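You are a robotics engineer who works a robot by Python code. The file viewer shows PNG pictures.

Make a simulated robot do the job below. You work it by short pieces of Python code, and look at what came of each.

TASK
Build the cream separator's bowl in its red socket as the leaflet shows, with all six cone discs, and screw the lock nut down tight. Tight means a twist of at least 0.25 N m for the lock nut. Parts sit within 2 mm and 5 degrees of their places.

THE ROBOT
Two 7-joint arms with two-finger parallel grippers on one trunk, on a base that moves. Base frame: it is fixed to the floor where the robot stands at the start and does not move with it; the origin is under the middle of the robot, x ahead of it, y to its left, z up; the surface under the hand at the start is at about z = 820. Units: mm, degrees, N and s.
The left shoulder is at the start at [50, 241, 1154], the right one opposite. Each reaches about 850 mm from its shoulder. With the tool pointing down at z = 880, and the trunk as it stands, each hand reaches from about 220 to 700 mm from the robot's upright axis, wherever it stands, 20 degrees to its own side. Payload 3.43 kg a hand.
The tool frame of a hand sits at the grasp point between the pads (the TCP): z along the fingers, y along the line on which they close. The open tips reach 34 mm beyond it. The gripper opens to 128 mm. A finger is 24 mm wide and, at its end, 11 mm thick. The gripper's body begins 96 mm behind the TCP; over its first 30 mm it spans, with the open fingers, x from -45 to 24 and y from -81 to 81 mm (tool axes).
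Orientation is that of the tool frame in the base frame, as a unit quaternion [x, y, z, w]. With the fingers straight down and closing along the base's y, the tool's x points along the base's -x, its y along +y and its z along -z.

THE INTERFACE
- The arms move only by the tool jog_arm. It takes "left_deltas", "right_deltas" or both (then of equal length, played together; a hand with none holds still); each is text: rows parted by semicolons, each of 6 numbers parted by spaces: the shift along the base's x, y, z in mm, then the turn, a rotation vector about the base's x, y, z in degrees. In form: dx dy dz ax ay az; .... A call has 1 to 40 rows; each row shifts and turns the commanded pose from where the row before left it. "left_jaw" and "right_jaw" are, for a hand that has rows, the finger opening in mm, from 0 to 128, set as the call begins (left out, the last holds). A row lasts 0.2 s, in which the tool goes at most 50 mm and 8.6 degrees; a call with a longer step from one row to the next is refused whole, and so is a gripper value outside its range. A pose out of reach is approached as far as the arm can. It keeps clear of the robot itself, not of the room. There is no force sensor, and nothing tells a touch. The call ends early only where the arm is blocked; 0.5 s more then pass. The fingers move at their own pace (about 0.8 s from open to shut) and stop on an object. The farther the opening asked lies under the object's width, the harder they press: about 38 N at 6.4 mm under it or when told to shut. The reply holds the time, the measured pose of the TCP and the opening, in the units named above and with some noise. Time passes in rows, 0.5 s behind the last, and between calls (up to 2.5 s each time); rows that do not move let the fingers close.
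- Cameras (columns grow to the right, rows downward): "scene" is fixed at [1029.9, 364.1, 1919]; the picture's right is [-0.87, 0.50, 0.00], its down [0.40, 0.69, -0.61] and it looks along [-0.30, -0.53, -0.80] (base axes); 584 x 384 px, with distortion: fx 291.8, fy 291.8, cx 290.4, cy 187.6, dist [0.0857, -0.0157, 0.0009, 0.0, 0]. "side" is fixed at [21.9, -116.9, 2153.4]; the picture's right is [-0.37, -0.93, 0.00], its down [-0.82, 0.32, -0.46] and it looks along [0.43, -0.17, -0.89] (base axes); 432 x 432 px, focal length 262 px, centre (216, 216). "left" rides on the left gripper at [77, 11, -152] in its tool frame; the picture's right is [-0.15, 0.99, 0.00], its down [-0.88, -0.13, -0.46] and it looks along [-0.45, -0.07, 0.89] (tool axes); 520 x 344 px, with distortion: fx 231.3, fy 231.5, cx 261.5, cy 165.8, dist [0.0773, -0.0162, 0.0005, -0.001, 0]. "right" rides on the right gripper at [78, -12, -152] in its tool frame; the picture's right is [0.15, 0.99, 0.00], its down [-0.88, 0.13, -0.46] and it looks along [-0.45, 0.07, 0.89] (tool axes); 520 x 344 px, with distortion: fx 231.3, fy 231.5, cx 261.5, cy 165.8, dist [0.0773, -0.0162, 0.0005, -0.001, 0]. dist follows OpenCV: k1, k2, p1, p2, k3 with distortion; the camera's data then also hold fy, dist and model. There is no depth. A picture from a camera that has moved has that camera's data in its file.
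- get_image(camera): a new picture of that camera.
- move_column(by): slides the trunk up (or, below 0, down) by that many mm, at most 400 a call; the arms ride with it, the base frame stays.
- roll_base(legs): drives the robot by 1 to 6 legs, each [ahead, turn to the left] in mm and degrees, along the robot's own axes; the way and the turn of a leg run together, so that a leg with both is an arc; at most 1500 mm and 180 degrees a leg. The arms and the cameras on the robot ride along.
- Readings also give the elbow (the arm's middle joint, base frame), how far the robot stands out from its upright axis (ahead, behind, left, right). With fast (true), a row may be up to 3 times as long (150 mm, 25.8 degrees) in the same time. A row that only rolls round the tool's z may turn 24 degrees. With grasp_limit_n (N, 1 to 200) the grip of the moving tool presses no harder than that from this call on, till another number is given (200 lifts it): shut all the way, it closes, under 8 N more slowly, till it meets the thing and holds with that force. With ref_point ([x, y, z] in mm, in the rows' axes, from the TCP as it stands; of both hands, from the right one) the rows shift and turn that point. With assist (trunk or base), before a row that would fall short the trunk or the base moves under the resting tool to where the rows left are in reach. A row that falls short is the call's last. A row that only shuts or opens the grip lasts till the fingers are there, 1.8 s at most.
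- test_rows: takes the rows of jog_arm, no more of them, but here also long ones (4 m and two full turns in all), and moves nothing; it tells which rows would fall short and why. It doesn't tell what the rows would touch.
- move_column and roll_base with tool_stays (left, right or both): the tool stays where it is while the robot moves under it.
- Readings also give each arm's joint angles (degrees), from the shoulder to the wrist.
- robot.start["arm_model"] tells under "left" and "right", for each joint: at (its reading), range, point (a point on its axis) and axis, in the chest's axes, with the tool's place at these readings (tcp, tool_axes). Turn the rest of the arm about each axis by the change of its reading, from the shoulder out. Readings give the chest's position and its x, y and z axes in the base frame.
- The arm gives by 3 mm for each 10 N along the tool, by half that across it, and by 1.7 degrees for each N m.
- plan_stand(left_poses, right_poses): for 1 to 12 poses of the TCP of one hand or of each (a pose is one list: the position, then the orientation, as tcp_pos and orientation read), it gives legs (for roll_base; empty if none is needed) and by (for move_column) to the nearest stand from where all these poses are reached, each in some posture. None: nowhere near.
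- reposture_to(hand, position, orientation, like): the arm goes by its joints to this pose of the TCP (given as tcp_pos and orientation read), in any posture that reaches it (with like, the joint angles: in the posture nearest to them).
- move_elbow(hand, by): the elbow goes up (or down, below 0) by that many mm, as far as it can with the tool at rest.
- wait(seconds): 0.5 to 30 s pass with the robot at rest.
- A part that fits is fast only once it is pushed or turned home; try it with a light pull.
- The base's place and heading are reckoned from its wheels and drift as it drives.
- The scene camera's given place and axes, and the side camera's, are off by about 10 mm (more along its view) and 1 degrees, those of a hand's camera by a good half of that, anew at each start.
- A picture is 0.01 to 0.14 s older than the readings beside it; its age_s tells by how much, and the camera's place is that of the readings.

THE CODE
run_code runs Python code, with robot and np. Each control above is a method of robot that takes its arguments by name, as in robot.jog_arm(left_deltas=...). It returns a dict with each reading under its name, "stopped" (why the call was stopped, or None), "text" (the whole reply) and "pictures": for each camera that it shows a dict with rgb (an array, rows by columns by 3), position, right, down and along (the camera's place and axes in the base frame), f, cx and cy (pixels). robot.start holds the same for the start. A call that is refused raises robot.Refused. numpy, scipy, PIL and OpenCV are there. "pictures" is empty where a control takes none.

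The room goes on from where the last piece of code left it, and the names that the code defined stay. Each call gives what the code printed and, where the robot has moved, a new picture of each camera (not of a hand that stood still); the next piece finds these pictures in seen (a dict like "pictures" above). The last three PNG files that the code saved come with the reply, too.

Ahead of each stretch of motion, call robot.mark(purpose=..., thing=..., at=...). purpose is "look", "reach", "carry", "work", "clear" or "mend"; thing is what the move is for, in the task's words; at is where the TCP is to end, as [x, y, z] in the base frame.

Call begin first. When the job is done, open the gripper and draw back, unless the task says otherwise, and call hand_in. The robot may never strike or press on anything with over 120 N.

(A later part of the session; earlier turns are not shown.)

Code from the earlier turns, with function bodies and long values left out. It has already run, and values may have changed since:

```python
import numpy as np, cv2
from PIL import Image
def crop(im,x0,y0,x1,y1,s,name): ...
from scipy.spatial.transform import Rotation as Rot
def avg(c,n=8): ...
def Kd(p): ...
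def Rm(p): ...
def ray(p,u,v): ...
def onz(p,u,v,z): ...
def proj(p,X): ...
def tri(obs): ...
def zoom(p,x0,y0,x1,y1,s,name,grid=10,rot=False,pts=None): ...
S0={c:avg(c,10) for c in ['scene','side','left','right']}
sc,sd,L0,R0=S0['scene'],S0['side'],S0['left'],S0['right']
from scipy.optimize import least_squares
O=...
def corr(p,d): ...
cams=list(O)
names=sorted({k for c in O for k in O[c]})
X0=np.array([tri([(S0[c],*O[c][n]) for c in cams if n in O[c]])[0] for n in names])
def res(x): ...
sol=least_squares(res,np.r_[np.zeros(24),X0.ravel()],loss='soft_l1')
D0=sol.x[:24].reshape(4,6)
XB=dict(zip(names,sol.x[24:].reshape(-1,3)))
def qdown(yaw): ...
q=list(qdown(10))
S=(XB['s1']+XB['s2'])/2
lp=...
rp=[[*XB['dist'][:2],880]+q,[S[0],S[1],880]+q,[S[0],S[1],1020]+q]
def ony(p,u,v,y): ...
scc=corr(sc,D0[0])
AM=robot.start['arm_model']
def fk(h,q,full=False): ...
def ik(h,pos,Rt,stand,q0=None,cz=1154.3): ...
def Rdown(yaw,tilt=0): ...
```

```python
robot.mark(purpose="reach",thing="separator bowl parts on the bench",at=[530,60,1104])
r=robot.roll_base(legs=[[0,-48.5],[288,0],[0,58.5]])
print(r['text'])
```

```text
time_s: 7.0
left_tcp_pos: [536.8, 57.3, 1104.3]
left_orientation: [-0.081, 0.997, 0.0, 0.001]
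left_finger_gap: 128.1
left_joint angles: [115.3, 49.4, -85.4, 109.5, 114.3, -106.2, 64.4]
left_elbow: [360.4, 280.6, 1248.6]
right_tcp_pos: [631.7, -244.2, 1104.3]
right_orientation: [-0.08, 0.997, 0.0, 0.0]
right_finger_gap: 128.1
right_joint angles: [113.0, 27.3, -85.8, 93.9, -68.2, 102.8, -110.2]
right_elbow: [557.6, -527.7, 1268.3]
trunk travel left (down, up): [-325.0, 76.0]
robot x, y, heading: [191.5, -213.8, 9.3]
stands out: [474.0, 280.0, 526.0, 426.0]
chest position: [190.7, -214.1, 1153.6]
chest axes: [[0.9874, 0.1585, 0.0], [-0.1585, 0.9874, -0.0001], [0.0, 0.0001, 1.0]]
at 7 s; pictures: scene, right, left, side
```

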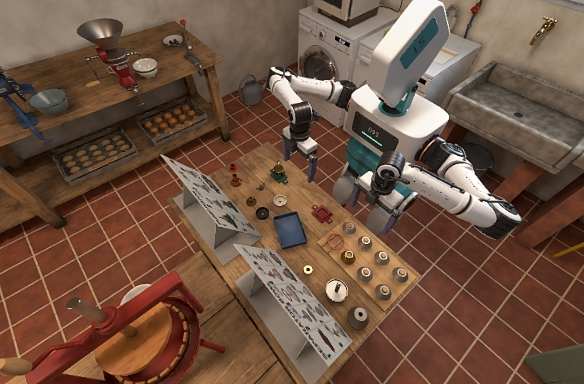

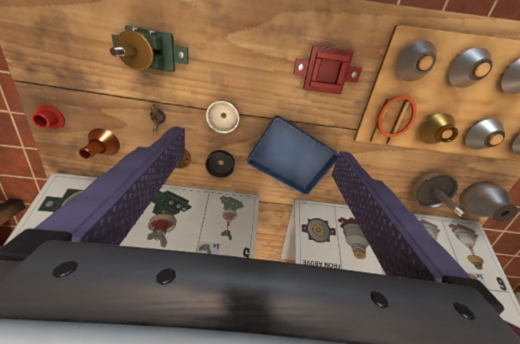

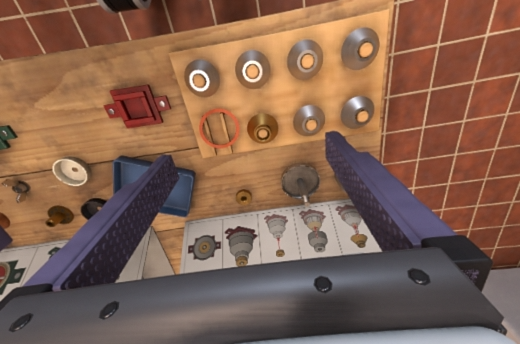

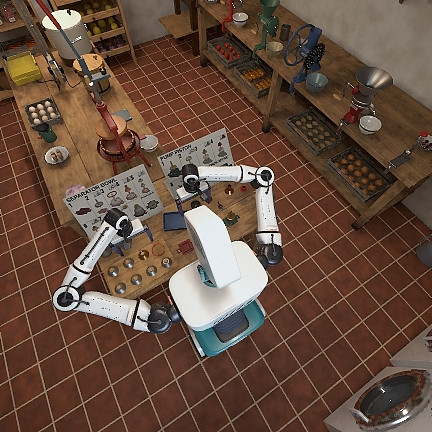

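```python
def state():
    r=robot.get_image(camera='side')
    return r
r=state(); print(r.keys())
def snap(c,n=8):
    ims=[];ps=[];rs=[]
    for i in range(n):
        r=robot.get_image(camera=c);p=r['pictures'][c]
        ims.append(p['rgb'].astype(np.float32)); ps.append(p); rs.append(r)
    q=dict(p)
    q['f32']=np.mean(ims,0); q['rgb']=np.clip(q['f32']+.5,0,255).astype(np.uint8)
    for k in ['position','right','down','along']: q[k]=np.mean([x[k] for x in ps],0)
    q['cam']=c
    if c in('left','right') and c+'_tcp_pos' in r:
        q['tcp']=np.mean([x[c+'_tcp_pos'] for x in rs],0)
        q['R']=Rot.from_quat([x[c+'_orientation'] for x in rs]).mean().as_matrix()
    print(c,'pos sd',np.std([x['position'] for x in ps],0),np.std([x['along'] for x in ps],0)*57.3)
    return q
L1=snap('left');R1=snap('right')
zoom(L1,160,10,400,150,5,'a.png')
zoom(L1,170,150,390,280,5,'b.png',rot=True,grid=0)
zoom(R1,280,20,520,230,5,'c.png')
```

```text
dict_keys(['stopped', 'text', 'taken', 'pictures'])
left pos sd [0. 0. 0.] [0. 0. 0.]
right pos sd [0. 0. 0.] [0. 0. 0.]
at 7 s; pictures: a.png, b.png, c.png
```

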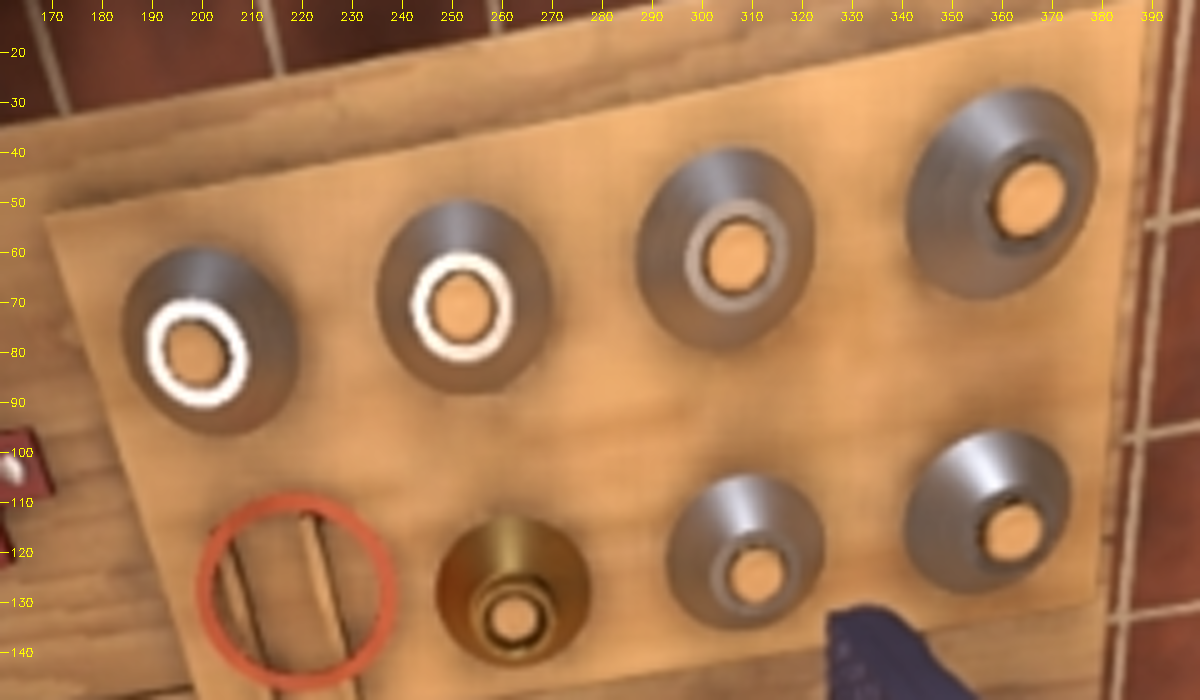

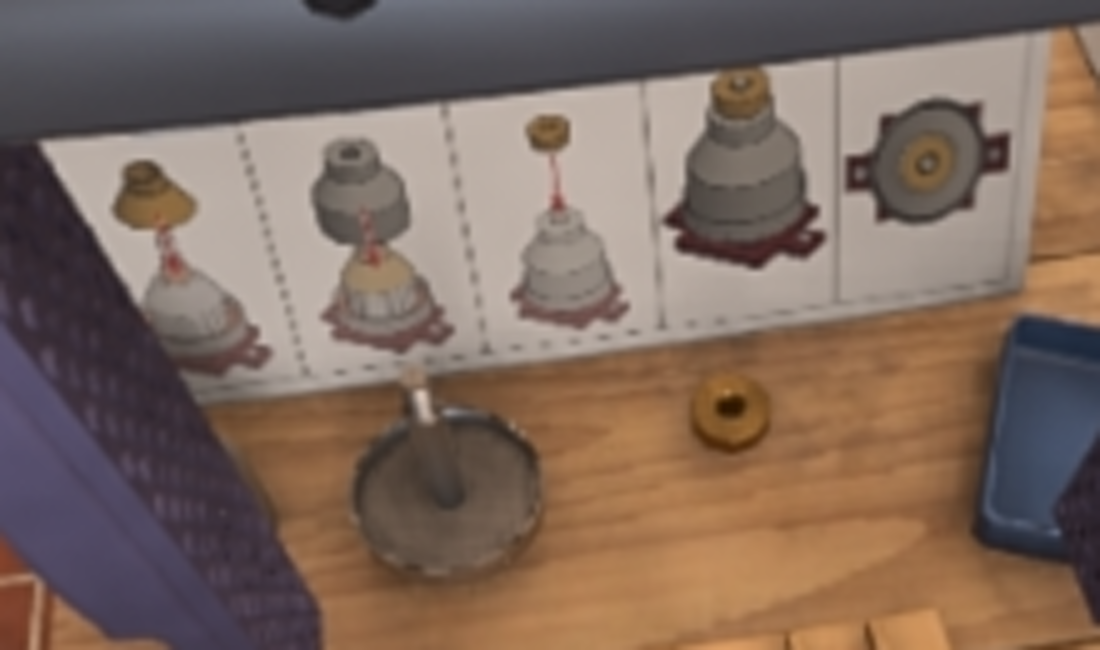

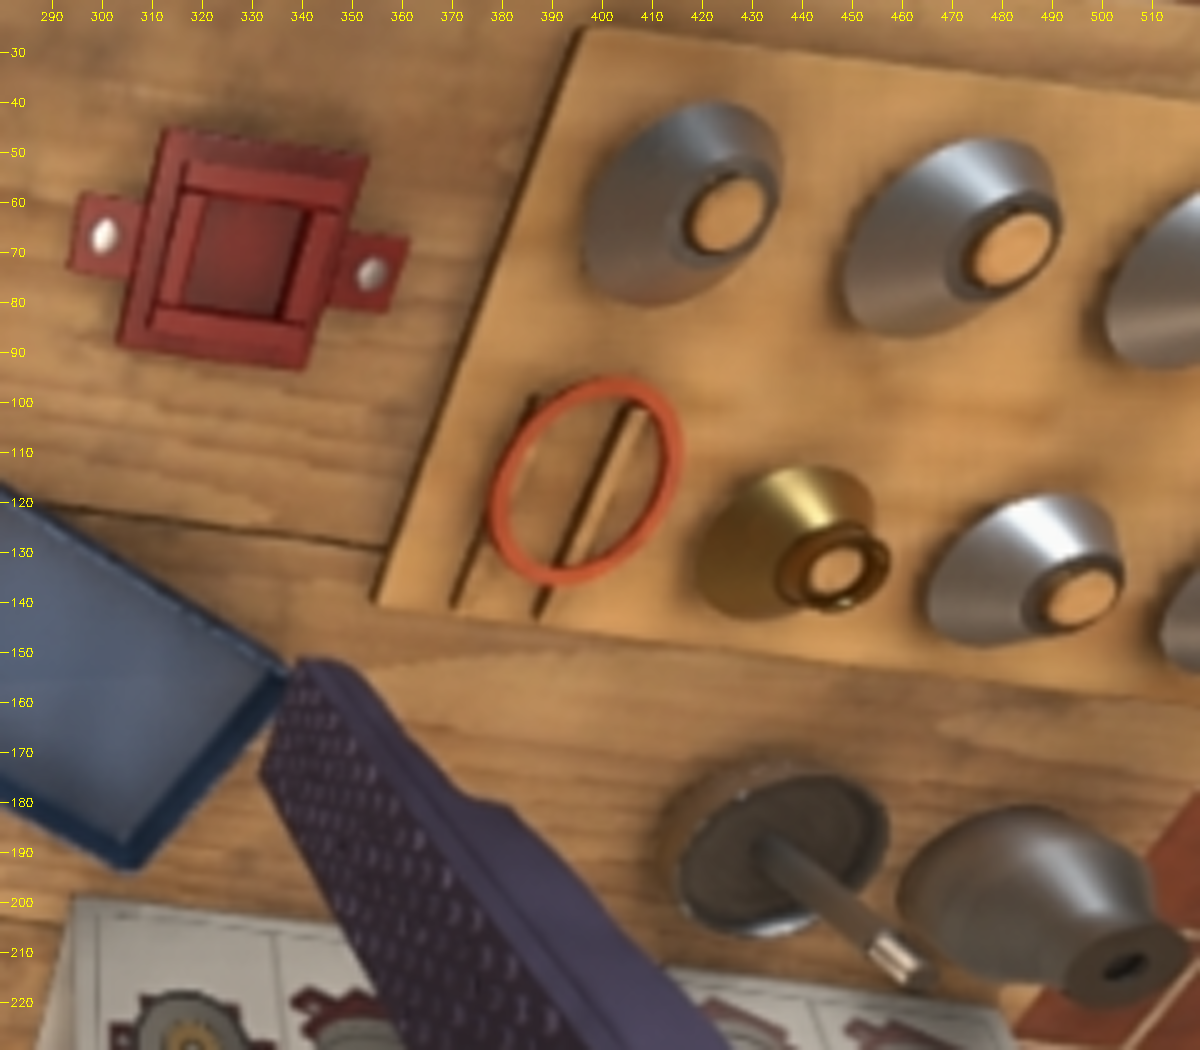

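```python
from scipy.spatial.transform import Slerp
from scipy.interpolate import PchipInterpolator
last=robot.wait(seconds=0.5) if False else None
CMD={'left':[np.array([536.8,57.3,1104.3]),Rot.from_quat([-0.081,0.997,0,0.001]).as_matrix()],
     'right':[np.array([631.7,-244.2,1104.3]),Rot.from_quat([-0.08,0.997,0,0]).as_matrix()]}
MEAS={h:[CMD[h][0].copy(),CMD[h][1].copy()] for h in CMD}
def path(h,wps,v=40.,w=7.,n=None,ease=True):
    ps=[CMD[h][0]]+[np.array(p,float) for p,_ in wps]; Rs=[CMD[h][1]]
    for _,R in wps: Rs.append(Rs[-1] if R is None else R)
    c=[0]
    for i in range(len(wps)):
        c.append(c[-1]+max(np.linalg.norm(ps[i+1]-ps[i])/v,np.degrees(Rot.from_matrix(Rs[i+1]@Rs[i].T).magnitude())/w,1e-3))
    c=np.array(c); f=PchipInterpolator(c,np.array(ps)) if len(c)>2 else (lambda s: ps[0]+np.outer(s/c[-1],ps[1]-ps[0]))
    sl=Slerp(c,Rot.from_matrix(Rs))
    m=n or max(1,int(np.ceil(c[-1]))+(1 if ease and c[-1]>1 else 0))
    while True:
        wt=np.ones(m)
        if ease and m>2: wt[0]=.6; wt[-1]=.4
        s=np.clip(np.r_[0,np.cumsum(wt)]/wt.sum()*c[-1],0,c[-1])
        P_=f(s);Q=sl(s)
        rows=np.c_[np.diff(P_,axis=0),np.degrees((Q[1:]*Q[:-1].inv()).as_rotvec())]
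        if np.linalg.norm(rows[:,:3],axis=1).max()<49.5 and np.linalg.norm(rows[:,3:],axis=1).max()<8.5: return rows
        m+=1
def txt(rows): return '; '.join(' '.join('%.3f'%x for x in r) for r in rows)
def upd(r):
    global LAST
    LAST=r
    for h in ['left','right']:
        MEAS[h]=[np.array(r[h+'_tcp_pos'],float),Rot.from_quat(r[h+'_orientation']).as_matrix()]
def rep(r,hs=('left','right')):
    print('t',r['time_s'],'stopped',r['stopped'],'chest',r['chest position'])
    for h in hs:
        print(' ',h,MEAS[h][0],'err',MEAS[h][0]-CMD[h][0],np.degrees(Rot.from_matrix(MEAS[h][1]@CMD[h][1].T).as_rotvec()),'gap',r[h+'_finger_gap'],'q',r[h+'_joint angles'])
def jog(left=None,right=None,**kw):
    rows={h:np.array(x,float) for h,x in (('left',left),('right',right)) if x is not None}
    n=max(len(x) for x in rows.values())
    for h in rows:
        rows[h]=np.vstack([rows[h],np.zeros((n-len(rows[h]),6))]); kw[h+'_deltas']=txt(rows[h])
    r=robot.jog_arm(**kw)
    upd(r)
    for h in rows:
        for x in rows[h]:
            CMD[h][0]=CMD[h][0]+x[:3]; CMD[h][1]=Rot.from_rotvec(np.radians(x[3:])).as_matrix()@CMD[h][1]
    rep(r,list(rows))
    if r['stopped']: print(r['text'])
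    return r
def test(left=None,right=None):
    kw={h+'_deltas':txt(x) for h,x in (('left',left),('right',right)) if x is not None}
    print(robot.test_rows(**kw)['text'])
Y0=10.
U=np.array([np.cos(np.radians(Y0)),np.sin(np.radians(Y0)),0]);V=np.array([-U[1],U[0],0]);Z=np.array([0,0,1.])
def uv(u,v,z): return u*U+v*V+z*Z
rows=path('left',[(uv(680,-45,1035),Rdown(10,40))])
test(left=rows)
robot.mark(purpose="look",thing="leaflet",at=[float(x) for x in uv(680,-45,1035)])
r=jog(left=rows); print(r['text'])
L2=snap('left')
zoom(L2,120,60,420,270,4,'a.png',rot=True,grid=0)
```

```text
every row is in reach
t 9.0 stopped None chest [191.1, -215.3, 1155.5]
  left [ 677.8   72.4 1035.5] err [ 0.32 -1.36  0.5 ] [-0.2   0.06 -0.06] gap 128.1 q [103.2, 53.1, -92.9, 121.8, 63.0, -78.7, 72.6]
time_s: 9.0
left_tcp_pos: [677.8, 72.4, 1035.5]
left_orientation: [-0.082, 0.936, 0.028, 0.34]
left_finger_gap: 128.1
left_joint angles: [103.2, 53.1, -92.9, 121.8, 63.0, -78.7, 72.6]
left_elbow: [360.1, 293.8, 1202.9]
right_tcp_pos: [631.8, -244.3, 1104.3]
right_orientation: [-0.08, 0.997, 0.0, 0.0]
right_finger_gap: 128.1
right_joint angles: [112.9, 27.4, -85.9, 94.0, -68.2, 102.7, -110.1]
right_elbow: [557.0, -527.3, 1266.4]
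left joints allow a turn about the tool's z of: [250.0, -100.0]
trunk travel left (down, up): [-325.0, 76.0]
robot x, y, heading: [191.5, -213.8, 9.3]
stands out: [558.0, 280.0, 537.0, 427.0]
chest position: [191.1, -215.3, 1155.5]
chest axes: [[0.9873, 0.1588, 0.0], [-0.1588, 0.9873, 0.0], [0.0, 0.0, 1.0]]
left pos sd [0. 0. 0.] [0. 0. 0.]
at 9 s; pictures: scene, left, side, a.png
```

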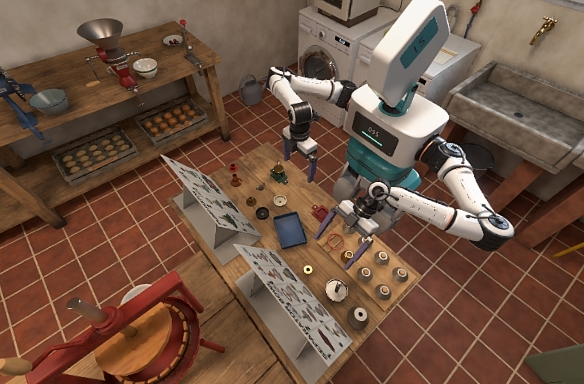

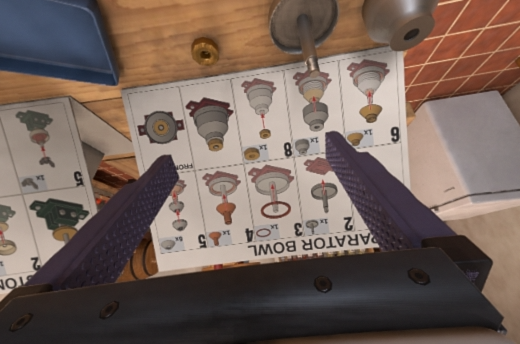

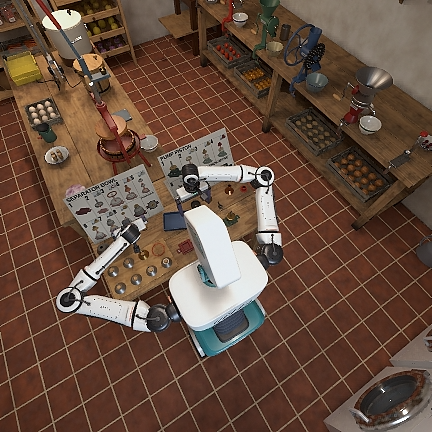

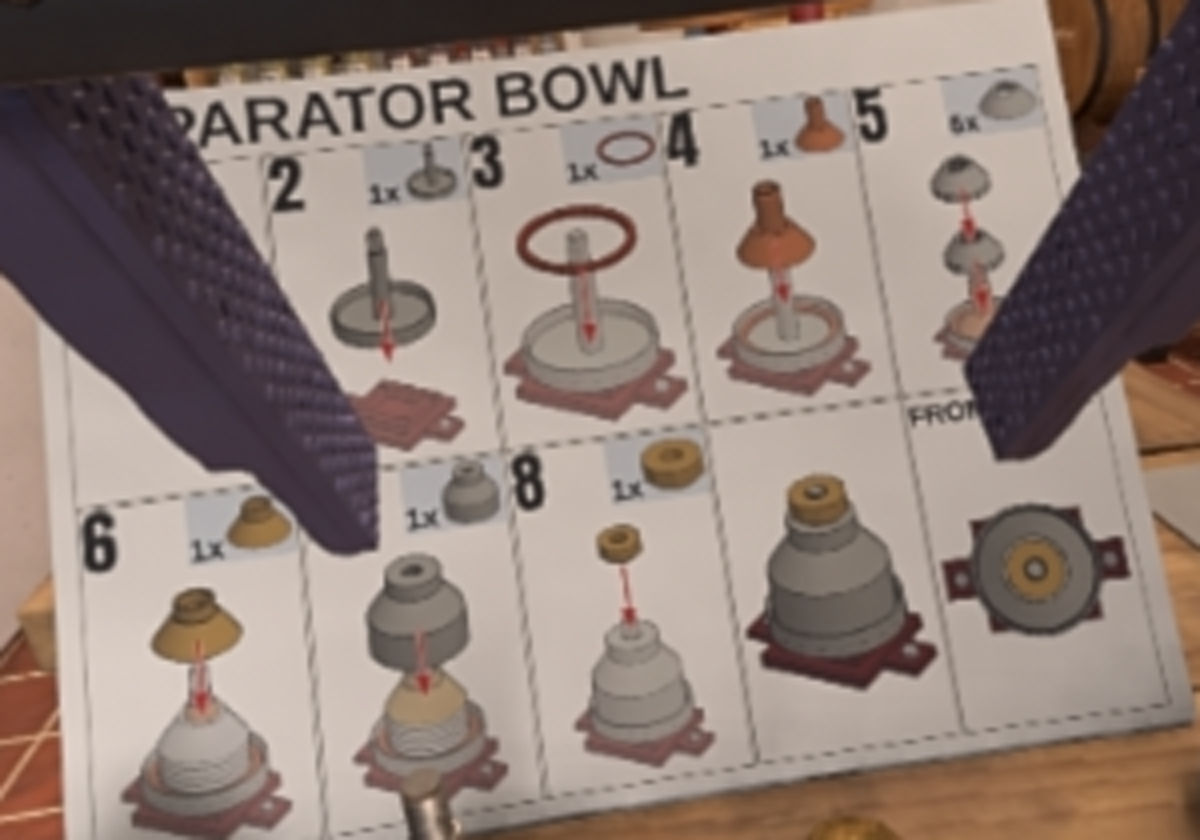

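```python
zoom(L2,180,0,450,100,4,'a.png')
zoom(L1,90,60,340,230,5,'b.png')
zoom(R1,10,10,260,190,5,'c.png')
```

```text
at 9 s; pictures: a.png, b.png, c.png
```

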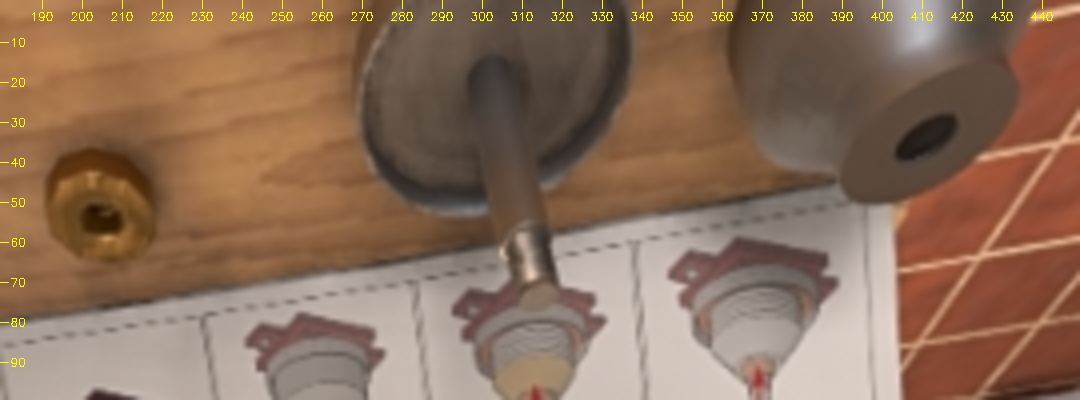

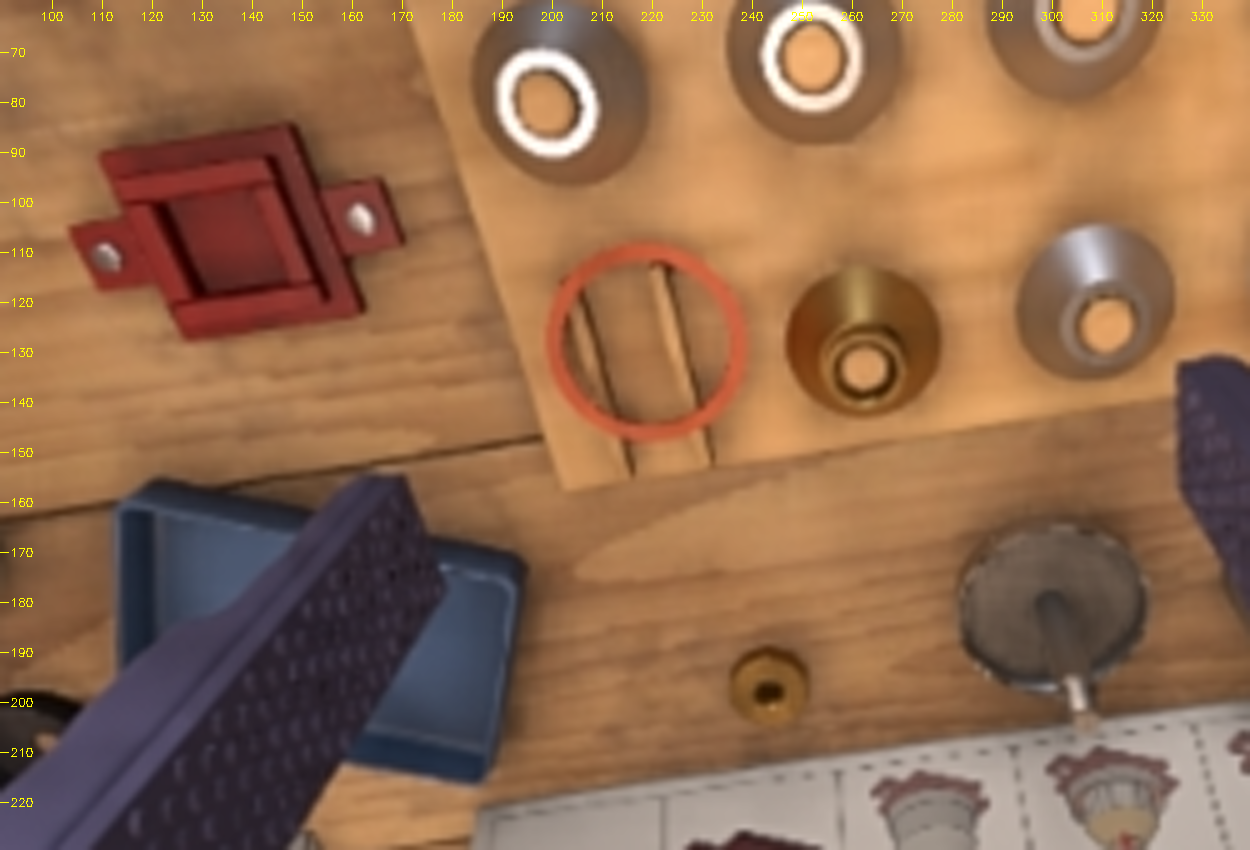

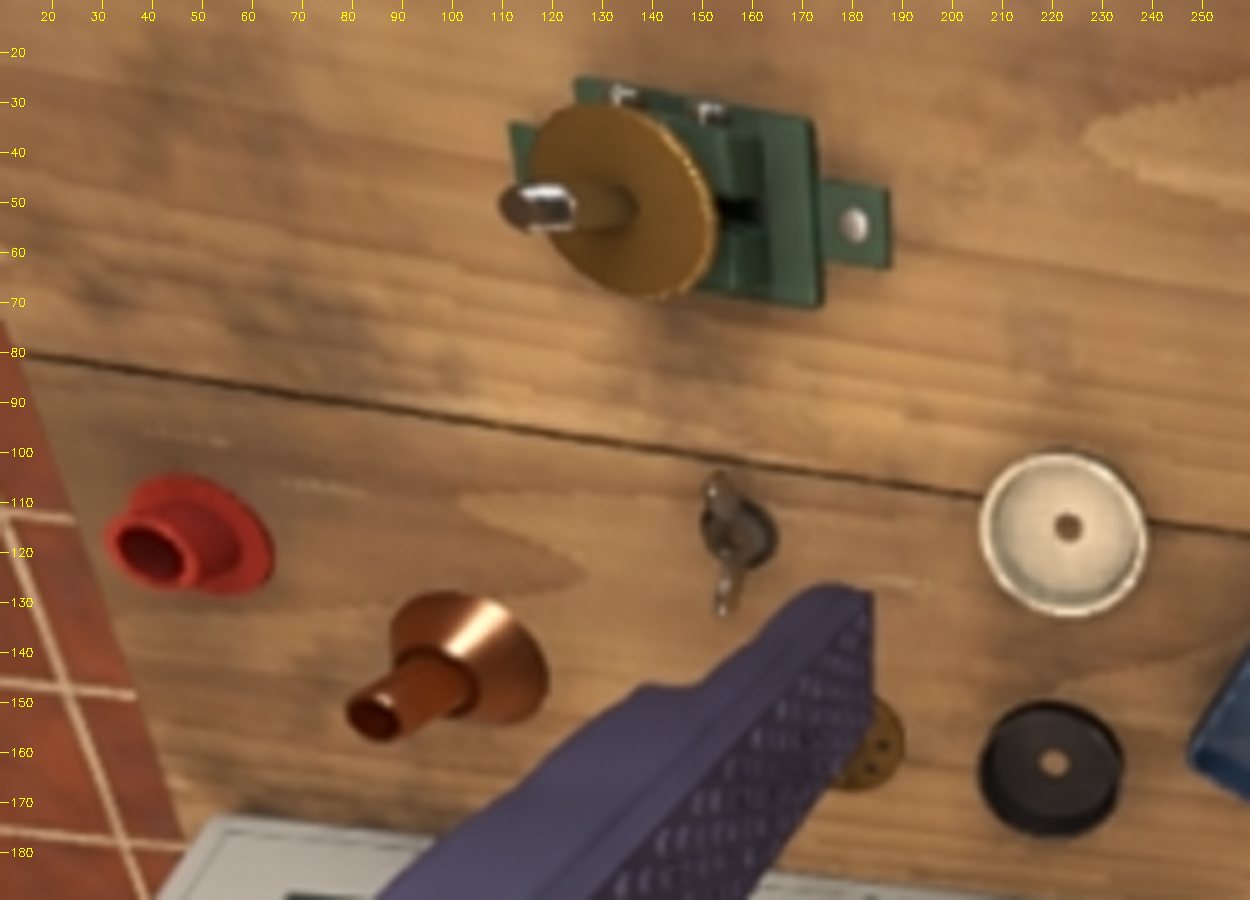

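```python
def tile(items,name,s=10,half=20,cols=4):
    ims=[]
    for p,u,v in items:
        u=int(round(u));v=int(round(v))
        im=cv2.copyMakeBorder(p['rgb'],half,half,half,half,cv2.BORDER_CONSTANT)
        a=np.ascontiguousarray(cv2.resize(im[v:v+2*half,u:u+2*half],None,fx=s,fy=s,interpolation=cv2.INTER_CUBIC))
        x0=u-half;y0=v-half
        for x in range((x0//5+1)*5,x0+2*half,5):
            X=int((x-x0+.5)*s); cv2.line(a,(X,0),(X,6),(255,255,0),1); cv2.putText(a,str(x),(X-11,17),0,0.35,(255,255,0),1)
            for y in range((y0//5+1)*5,y0+2*half,5): cv2.circle(a,(X,int((y-y0+.5)*s)),1,(0,255,255),-1)
        for y in range((y0//5+1)*5,y0+2*half,5):
            Y=int((y-y0+.5)*s); cv2.putText(a,str(y),(2,Y+4),0,0.35,(255,255,0),1)
        ims.append(a)
    while len(ims)%cols: ims.append(np.zeros_like(ims[0]))
    Image.fromarray(np.vstack([np.hstack(ims[i:i+cols]) for i in range(0,len(ims),cols)])).save(name)
tile([(L1,168,168),(L1,332,145),(L0,168,168),(L0,332,145),(R1,180,142),(R1,338,163),(R0,180,142),(R0,338,163)],'a.png',s=9)
def toolpts(p,T,R,pts): return proj(p,np.array(pts)@R.T+T)
pts=[[12,-64,34],[-12,-64,34],[12,64,34],[-12,64,34]]
print(toolpts(L2,*MEAS['left'],pts)); print(toolpts(R1,*MEAS['right'],pts))
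for h,p in (('left',L2),('right',R1)):
    T,R=MEAS[h]; print(R.T@(p['position']-T), (R.T@Rm(p)).T.round(4))
```

```text
[[186.96 147.35]
 [194.65 171.26]
 [334.93 126.6 ]
 [334.93 152.61]]
[[186.3  125.62]
 [186.46 152.26]
 [337.45 146.55]
 [329.58 170.91]]
[  80.18   11.73 -154.85] [[-0.15  0.99 -0.  ]
 [-0.88 -0.13 -0.46]
 [-0.45 -0.07  0.89]]
[  78.42  -12.05 -151.2 ] [[ 0.14  0.99 -0.  ]
 [-0.88  0.13 -0.46]
 [-0.45  0.07  0.89]]
at 9 s; pictures: a.png
```

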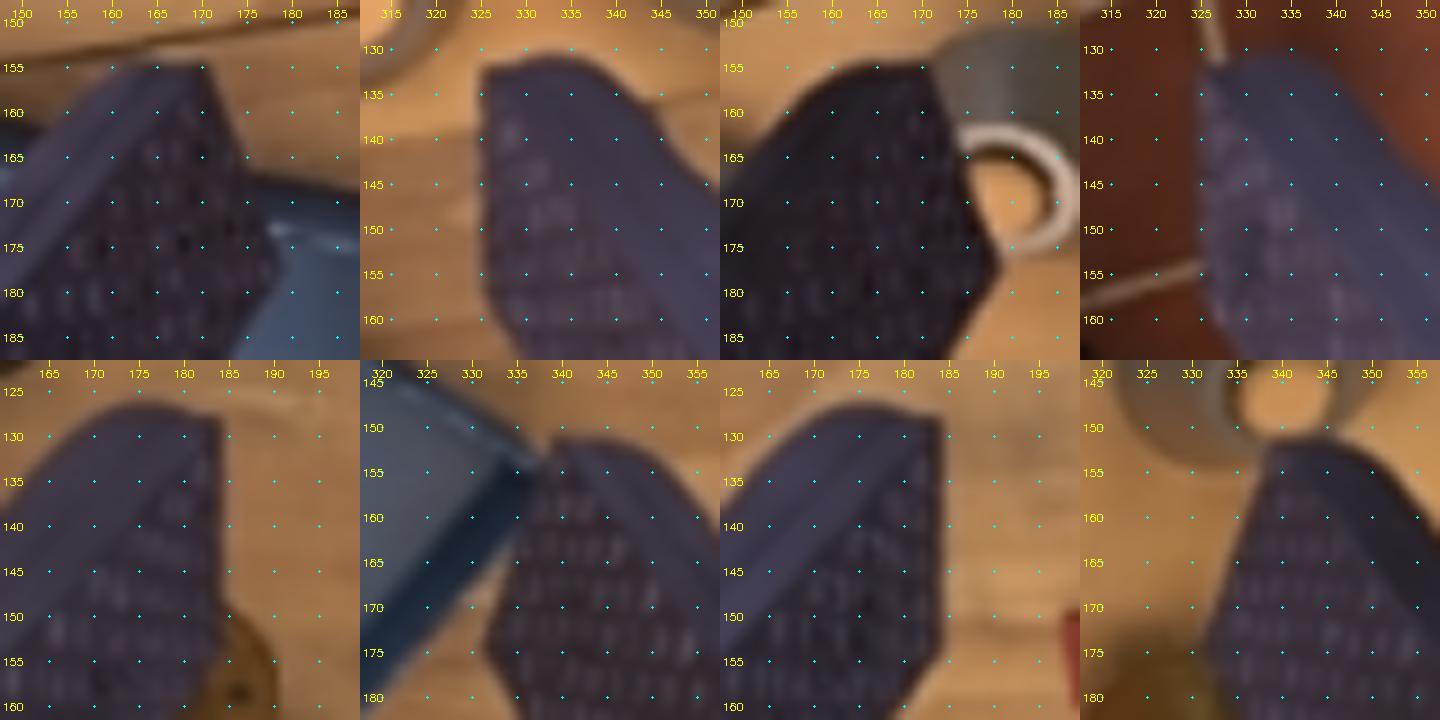

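```python
print(LAST['pictures'].keys(), seen.keys())
T,R=MEAS['left']
for p in list(LAST['pictures'].values())+[seen['left'],L2,robot.get_image(camera='left')['pictures']['left']]:
    print(p['position'],R.T@(p['position']-T),p['along'],p['age_s'])
for h in ['left','right']:
    st=robot.start; T=np.array(st[h+'_tcp_pos']);R=Rot.from_quat(st[h+'_orientation']).as_matrix()
    for p in (st['pictures'][h],S0[h]): print(h,R.T@(p['position']-T),(R.T@Rm(p)).T.ravel()*100)
print(robot.get_image(camera='left'))
T=np.array([536.8,57.3,1104.3]);R=Rot.from_quat([-0.081,0.997,0,0.001]).as_matrix()
print(R.T@(L1['position']-T))
```

```text
dict_keys([]) dict_keys(['scene', 'right', 'left', 'side'])
[ 517.3   56.4 1102.8] [  80.18   11.73 -154.85] [ 0.91  0.09 -0.39] 0.035
[ 517.3   56.4 1102.8] [  80.18   11.73 -154.85] [ 0.91  0.09 -0.39] 0.035
[ 517.3   56.4 1102.8] [  80.18   11.73 -154.85] [ 0.91  0.09 -0.39] 0.035
left [  79.5    10.79 -152.44] [-14.44  98.95  -0.23 -88.03 -12.95 -45.63 -45.18  -6.39  88.98]
left [  79.5    10.79 -152.44] [-14.44  98.95  -0.23 -88.03 -12.95 -45.63 -45.18  -6.39  88.98]
right [  77.4  -11.7 -150.9] [ 14.5   98.94  -0.03 -88.07  12.9  -45.58 -45.09   6.64  89.01]
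right [  77.4  -11.7 -150.9] [ 14.5   98.94  -0.03 -88.07  12.9  -45.58 -45.09   6.64  89.01]
{'stopped': None, 'text': 'taken', 'taken': '', 'pictures': {'left': {'position': array([ 517.3,   56.4, 1102.8]), 'right': array([-0.06,  0.99,  0.09]), 'down': array([ 0.4 , -0.06,  0.91]), 'along': array([ 0.91,  0.09, -0.39]), 'f': 231.3, 'cx': 261.5, 'cy': 165.8, 'fy': 231.5, 'dist': array([ 0.08, -0.02,  0.  , -0.  ,  0.  ]), 'model': 'radial', 'age_s': 0.035, 'rgb': array([[[ 64,  77, 100],
        [ 63,  77, 100],
        [ 63,  77,  99],
        ...,
        [143,  76,  53],
        [144,  77,  54],
        [143,  76,  53]],

       [[ 66,  78, 101],
        [ 65,  78, 101],
        [ 66,  78, 101],
        ...,
        [143,  76,  53],
        [143,  76,  54],
        [142,  76,  53]],

       [[ 67,  80, 103],
        [ 67,  80, 102],
        [ 66,  79, 101],
        ...,
        [142,  75,  52],
        [141,  74,  52],
        [142,  76,  54]],

       ...,

       [[ 36,  32,  33],
        [ 34,  31,  31],
        [ 36,  33,  33],
        ...,
        [112,  90,  74],
        [112,  90,  74],
        [113,  91,  75]],

       [[ 35,  32,  32],
        [ 35,  32,  32],
        [ 33,  30,  31],
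        ...,
        [111,  90,  73],
        [111,  89,  73],
        [111,  89,  74]],

       [[ 34,  32,  31],
        [ 35,  32,  33],
        [ 33,  31,  32],
        ...,
        [111,  92,  75],
        [111,  91,  75],
        [110,  89,  73]]], shape=(344, 520, 3), dtype=uint8)}}}
[  78.69   10.77 -152.16]
at 9 s; pictures: none, as the robot has not moved
```

```python
NOM={'left':(np.array([77,11,-152.]),np.array([[-.1444,.9895,-.0023],[-.8803,-.1295,-.4563],[-.4518,-.0639,.8898]]).T),
     'right':(np.array([78,-12,-152.]),np.array([[.145,.9894,-.0003],[-.8807,.129,-.4558],[-.4509,.0664,.8901]]).T)}
for h in NOM:
    u_,s_,vt_=np.linalg.svd(NOM[h][1]); NOM[h]=(NOM[h][0],u_@vt_)
st=robot.start
def setpose(p,h,T,R): p['cam']=h;p['T']=np.array(T,float);p['R']=R.copy()
setpose(L0,'left',st['left_tcp_pos'],Rot.from_quat(st['left_orientation']).as_matrix())
setpose(R0,'right',st['right_tcp_pos'],Rot.from_quat(st['right_orientation']).as_matrix())
setpose(L1,'left',[536.8,57.3,1104.3],Rot.from_quat([-0.081,0.997,0,0.001]).as_matrix())
setpose(R1,'right',[631.75,-244.25,1104.3],Rot.from_quat([-0.08,0.997,0,0]).as_matrix())
setpose(L2,'left',*MEAS['left'])
sc['cam']='scene';sd['cam']='side'
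VW={'scene':sc,'side':sd,'L0':L0,'R0':R0,'L1':L1,'R1':R1,'L2':L2}
OB={'scene':dict(O['scene']),'side':dict(O['side']),'L0':dict(O['left']),'R0':dict(O['right']),
'L1':dict(d1=(198.6,80.4),d2=(252.3,71.0),d3=(307,60.6),d4=(365.4,49.2),d5=(310.8,124.6),d6=(362.2,116.0),top=(262.4,133.2),ring=(218.9,127.9),s1=(110.8,111),s2=(161.7,103.3),nut=(243.2,197.6),sb=(300,181),st=(306.7,204),b1=(202.3,157.6),b3=(168.5,52.6),b2=(378.3,130),BR=(186,220.8),k1=(109.4,89.8),k2=(148.3,84.3),k3=(162.7,122),k4=(126.6,127.6)),
'R1':dict(d1=(425,62.4),d2=(481.6,68.7),d5=(495.6,138.2),top=(446.4,132.8),ring=(396.8,115.8),s1=(300.3,66.7),s2=(353.8,74.2),k1=(312.3,45),k2=(353.3,50.7),k3=(340.5,93.3),k4=(302.8,88.4),b3=(397,25),b1=(355,140.2),sb=(434,190),st=(463,214),hood=(504.4,212.9),BR=(295,199),white=(223.2,114.9),black=(220.4,162.2),red=(39.5,119.8),dist=(84.3,152.7)),
'L2':dict(nut=(204.8,53.4),sb=(302.8,19),st=(313.6,73.2),hood=(411,33.8),BR=(122,89),TR=(159.5,272))}
OB['R0'].update(k1=(207.5,138.8),k2=(241.8,138.6),k3=(243.2,169.6),k4=(211,169.8),st=(363,257.5))
FING={'left':[(170.6,154.4),(179.0,177.3),(324.9,132.2),(325.0,157.0)],'right':[(184.1,128.0),(184.2,154.0),(338.6,151.2),(331.2,174.5)]}
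def campose(p,mount,dv=np.zeros(6),stand=None,T=None,R=None):
    h=p['cam'];T=p['T'] if T is None else T;R=p['R'] if R is None else R
    T=T+dv[:3];R=Rot.from_rotvec(np.radians(dv[3:])).as_matrix()@R
    if stand is not None:
        Rs=Rot.from_euler('z',stand[2],degrees=True).as_matrix();T=Rs@T+[stand[0],stand[1],0];R=Rs@R
    q=dict(p);q['position']=T+R@(NOM[h][0]+mount[:3])
    q['right'],q['down'],q['along']=(R@Rot.from_rotvec(np.radians(mount[3:])).as_matrix()@NOM[h][1]).T
    return q
XP=dict(XB)
def BA(verbose=True):
    global MT,XP,CV,DV,FW
    vs=list(OB);cnt={}
    for v in vs:
        for k in OB[v]: cnt[k]=cnt.get(k,0)+1
    ns=sorted(k for k in cnt if cnt[k]>1)
    X0=np.array([XP[n] if n in XP else tri([(VW[v],*OB[v][n]) for v in vs if n in OB[v]])[0] for n in ns])
    nv=len(vs)
    def unpack(x): return {'left':x[:6],'right':x[6:12]},x[12:15],x[15:17],x[17:17+6*nv].reshape(-1,6),x[17+6*nv:].reshape(-1,3)
    def cam(v,mt,stand,d):
        p=VW[v]
        if p['cam'] in('scene','side'): return corr(p,d)
        return campose(p,mt[p['cam']],d,stand if v in('L0','R0') else None)
    def res(x,det=False):
        mt,stand,fw,dv,X=unpack(x);r=[];dd={}
        for i,v in enumerate(vs):
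            ks=[k for k in OB[v] if k in ns]
            e=proj(cam(v,mt,stand,dv[i]),X[[ns.index(k) for k in ks]])-np.array([OB[v][k] for k in ks])
            dd[v]=dict(zip(ks,e.round(1)))
            r.append((e/0.35).ravel())
            r.append(dv[i]/([12,12,15,1,1,1] if v in('scene','side') else [.3,.3,.3,.08,.08,.08]))
        for h,p in(('left',L1),('right',R1)):
            q=campose(p,mt[h],T=np.zeros(3),R=np.eye(3))
            w,z=12+fw[0],34+fw[1]
            e=proj(q,[[w,-64.05,z],[-w,-64.05,z],[w,64.05,z],[-w,64.05,z]])-FING[h];dd[h]=e.round(1)
            r.append((e/.4).ravel()); r.append(mt[h]/[4,4,4,.6,.6,.6])
        r.append(stand/[15,15,1.5]); r.append(fw/[1,1])
        return dd if det else np.concatenate(r)
    s=least_squares(res,np.r_[np.zeros(17+6*nv),X0.ravel()],loss='soft_l1',x_scale='jac')
    MT,stand,FW,dv,X=unpack(s.x);XP.update(dict(zip(ns,X)));DV=dict(zip(vs,dv))
    CV={v:cam(v,MT,stand,dv[i]) for i,v in enumerate(vs)}
    sdv=np.sqrt(np.diag(np.linalg.pinv(s.jac.T@s.jac)))
    print('rms',np.std(s.fun),'mount',MT,'sd',sdv[:12],'stand',stand,'fw',FW)
    if verbose:
        dd=res(s.x,True)
        for v in vs: print(v,DV[v],{k:tuple(e.tolist()) for k,e in dd[v].items() if np.abs(e).max()>.75})
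        print(dd['left'].ravel(),dd['right'].ravel())
        for i,n in enumerate(ns): print(n,XP[n],sdv[17+6*nv+3*i:][:3])
BA()
```

```text
rms 0.6859794533139971 mount {'left': array([ 3.83, 10.34,  4.89, -0.32, -0.4 ,  0.17]), 'right': array([ 2.07, -0.73,  3.61, -0.15, -0.44, -0.58])} sd [0.68 0.64 1.34 0.17 0.19 0.1  0.63 0.59 1.55 0.14 0.18 0.11] stand [4.08 0.5  0.09] fw [-0.7  -3.02]
scene [ 2.35 -7.46 -0.46 -0.61  0.57  0.07] {}
side [ 0.75 -4.65 -2.   -0.07 -0.18 -0.58] {'TR': (-0.7, -0.9), 'FL': (-0.2, -0.9)}
L0 [ 0.12  0.01 -0.02  0.03 -0.02  0.04] {}
R0 [-0.12 -0.01  0.09 -0.   -0.01  0.01] {'st': (-0.1, 1.4)}
L1 [ 0.07 -0.06 -0.03 -0.07 -0.02  0.01] {}
R1 [ 0.01  0.01  0.01  0.01  0.   -0.02] {'st': (0.0, 0.9)}
L2 [-0.08  0.05 -0.06  0.02  0.02 -0.01] {}
[-0.1 -0.3 -0.  -0.1 -0.1 -0.   0.3  0.3] [ 0.2  0.5  0.1 -0.1  0.  -0.  -0.5 -0.2]
BL [747.21 306.98 829.48] [1.76 1.36 1.97]
BR [ 822.45 -101.82  826.24] [1.61 0.88 1.72]
FL [386.59 261.94 822.29] [1.22 1.65 2.4 ]
FR [ 552.26 -679.96  816.09] [2.37 3.53 5.07]
TL [ 895.77  333.64 1080.57] [2.25 1.52 3.48]
TR [ 969.3   -76.28 1088.24] [2.16 1.12 1.36]
b1 [655.36 -46.67 831.4 ] [1.06 0.77 1.61]
b2 [595.12 289.26 831.05] [1.3  1.3  1.91]
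b3 [471.24 -79.53 829.62] [0.91 0.85 1.86]
b4 [411.43 257.01 829.17] [1.1  1.34 2.11]
black [ 785.19 -282.65  824.76] [1.6  0.93 2.39]
d1 [506.91 -28.88 864.68] [0.84 0.77 1.7 ]
d2 [491.35  54.83 864.33] [0.84 0.83 1.63]
d3 [476.47 137.65 864.61] [0.9  0.96 1.78]
d4 [461.59 220.69 865.29] [0.93 1.1  1.77]
d5 [574.49 154.98 865.38] [1.   0.94 1.57]
d6 [559.42 238.38 864.97] [1.07 1.12 1.72]
dist [ 812.34 -505.62  874.86] [2.  1.9 3.1]
hood [690.97 260.56 882.58] [1.23 1.2  1.4 ]
k1 [ 532.15 -189.96  825.79] [0.98 0.79 2.12]
k2 [ 520.53 -123.54  826.42] [0.93 0.79 1.93]
k3 [ 585.85 -112.23  827.97] [1.01 0.81 2.04]
k4 [ 597.91 -178.55  828.16] [1.01 0.75 2.01]
nut [747.83  33.43 837.93] [1.46 0.78 1.69]
red [ 789.5  -591.04  845.16] [1.82 2.16 2.94]
ring [590.03  -7.1  842.83] [0.97 0.82 1.71]
s1 [ 567.23 -196.26  830.05] [0.96 0.79 1.97]
s2 [ 551.26 -106.42  829.75] [0.93 0.77 1.84]
sb [701.99 152.   840.21] [1.3  0.92 1.55]
st [703.86 151.65 916.94] [1.19 0.79 1.34]
top [589.51  71.57 867.52] [0.95 0.82 1.51]
white [ 687.16 -300.24  826.49] [1.35 0.94 3.16]
at 9 s; pictures: none, as the robot has not moved
```

```python
LOG=[]
def snap(c,n=6):
    ims=[]
    for i in range(n):
        p=robot.get_image(camera=c)['pictures'][c]; ims.append(p['rgb'].astype(np.float32))
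    q=dict(p); q['f32']=np.mean(ims,0); q['rgb']=np.clip(q['f32']+.5,0,255).astype(np.uint8); q['cam']=c
    if c in MEAS:
        setpose(q,c,*MEAS[c]); q['given']=(p['position'].copy(),Rm(p)); q['gap']=LAST[c+'_finger_gap']; q['cmd']=(CMD[c][0].copy(),CMD[c][1].copy())
        print(c,'given in tool',q['R'].T@(p['position']-q['T']),np.degrees(Rot.from_matrix(q['R'].T@Rm(p)@NOM[c][1].T).as_rotvec()))
        q=campose(q,MT[c])
    return q
def mark(p,t,at): robot.mark(purpose=p,thing=t,at=[round(float(x),1) for x in at])
mark('reach','bowl base',[703,152,895])
r=jog(left=path('left',[([703,152,975],Rdown(10))]),left_jaw=60)
L3=snap('left')
zoom(L3,130,0,430,220,4,'a.png',pts=proj(L3,[XP[k] for k in ['st','sb','nut','hood','d5','d6','top']]))
```

```text
t 10.9 stopped None chest [190.6, -216.1, 1152.7]
  left [701.6 151.4 974.2] err [-1.4 -0.6 -0.8] [-0.15  0.45 -0.02] gap 60.1 q [98.7, 39.3, -94.3, 71.1, 96.2, -93.6, 32.6]
left given in tool [  79.43   12.45 -151.97] [ 0.15 -0.01  0.13]
at 11 s; pictures: scene, left, side, a.png
```

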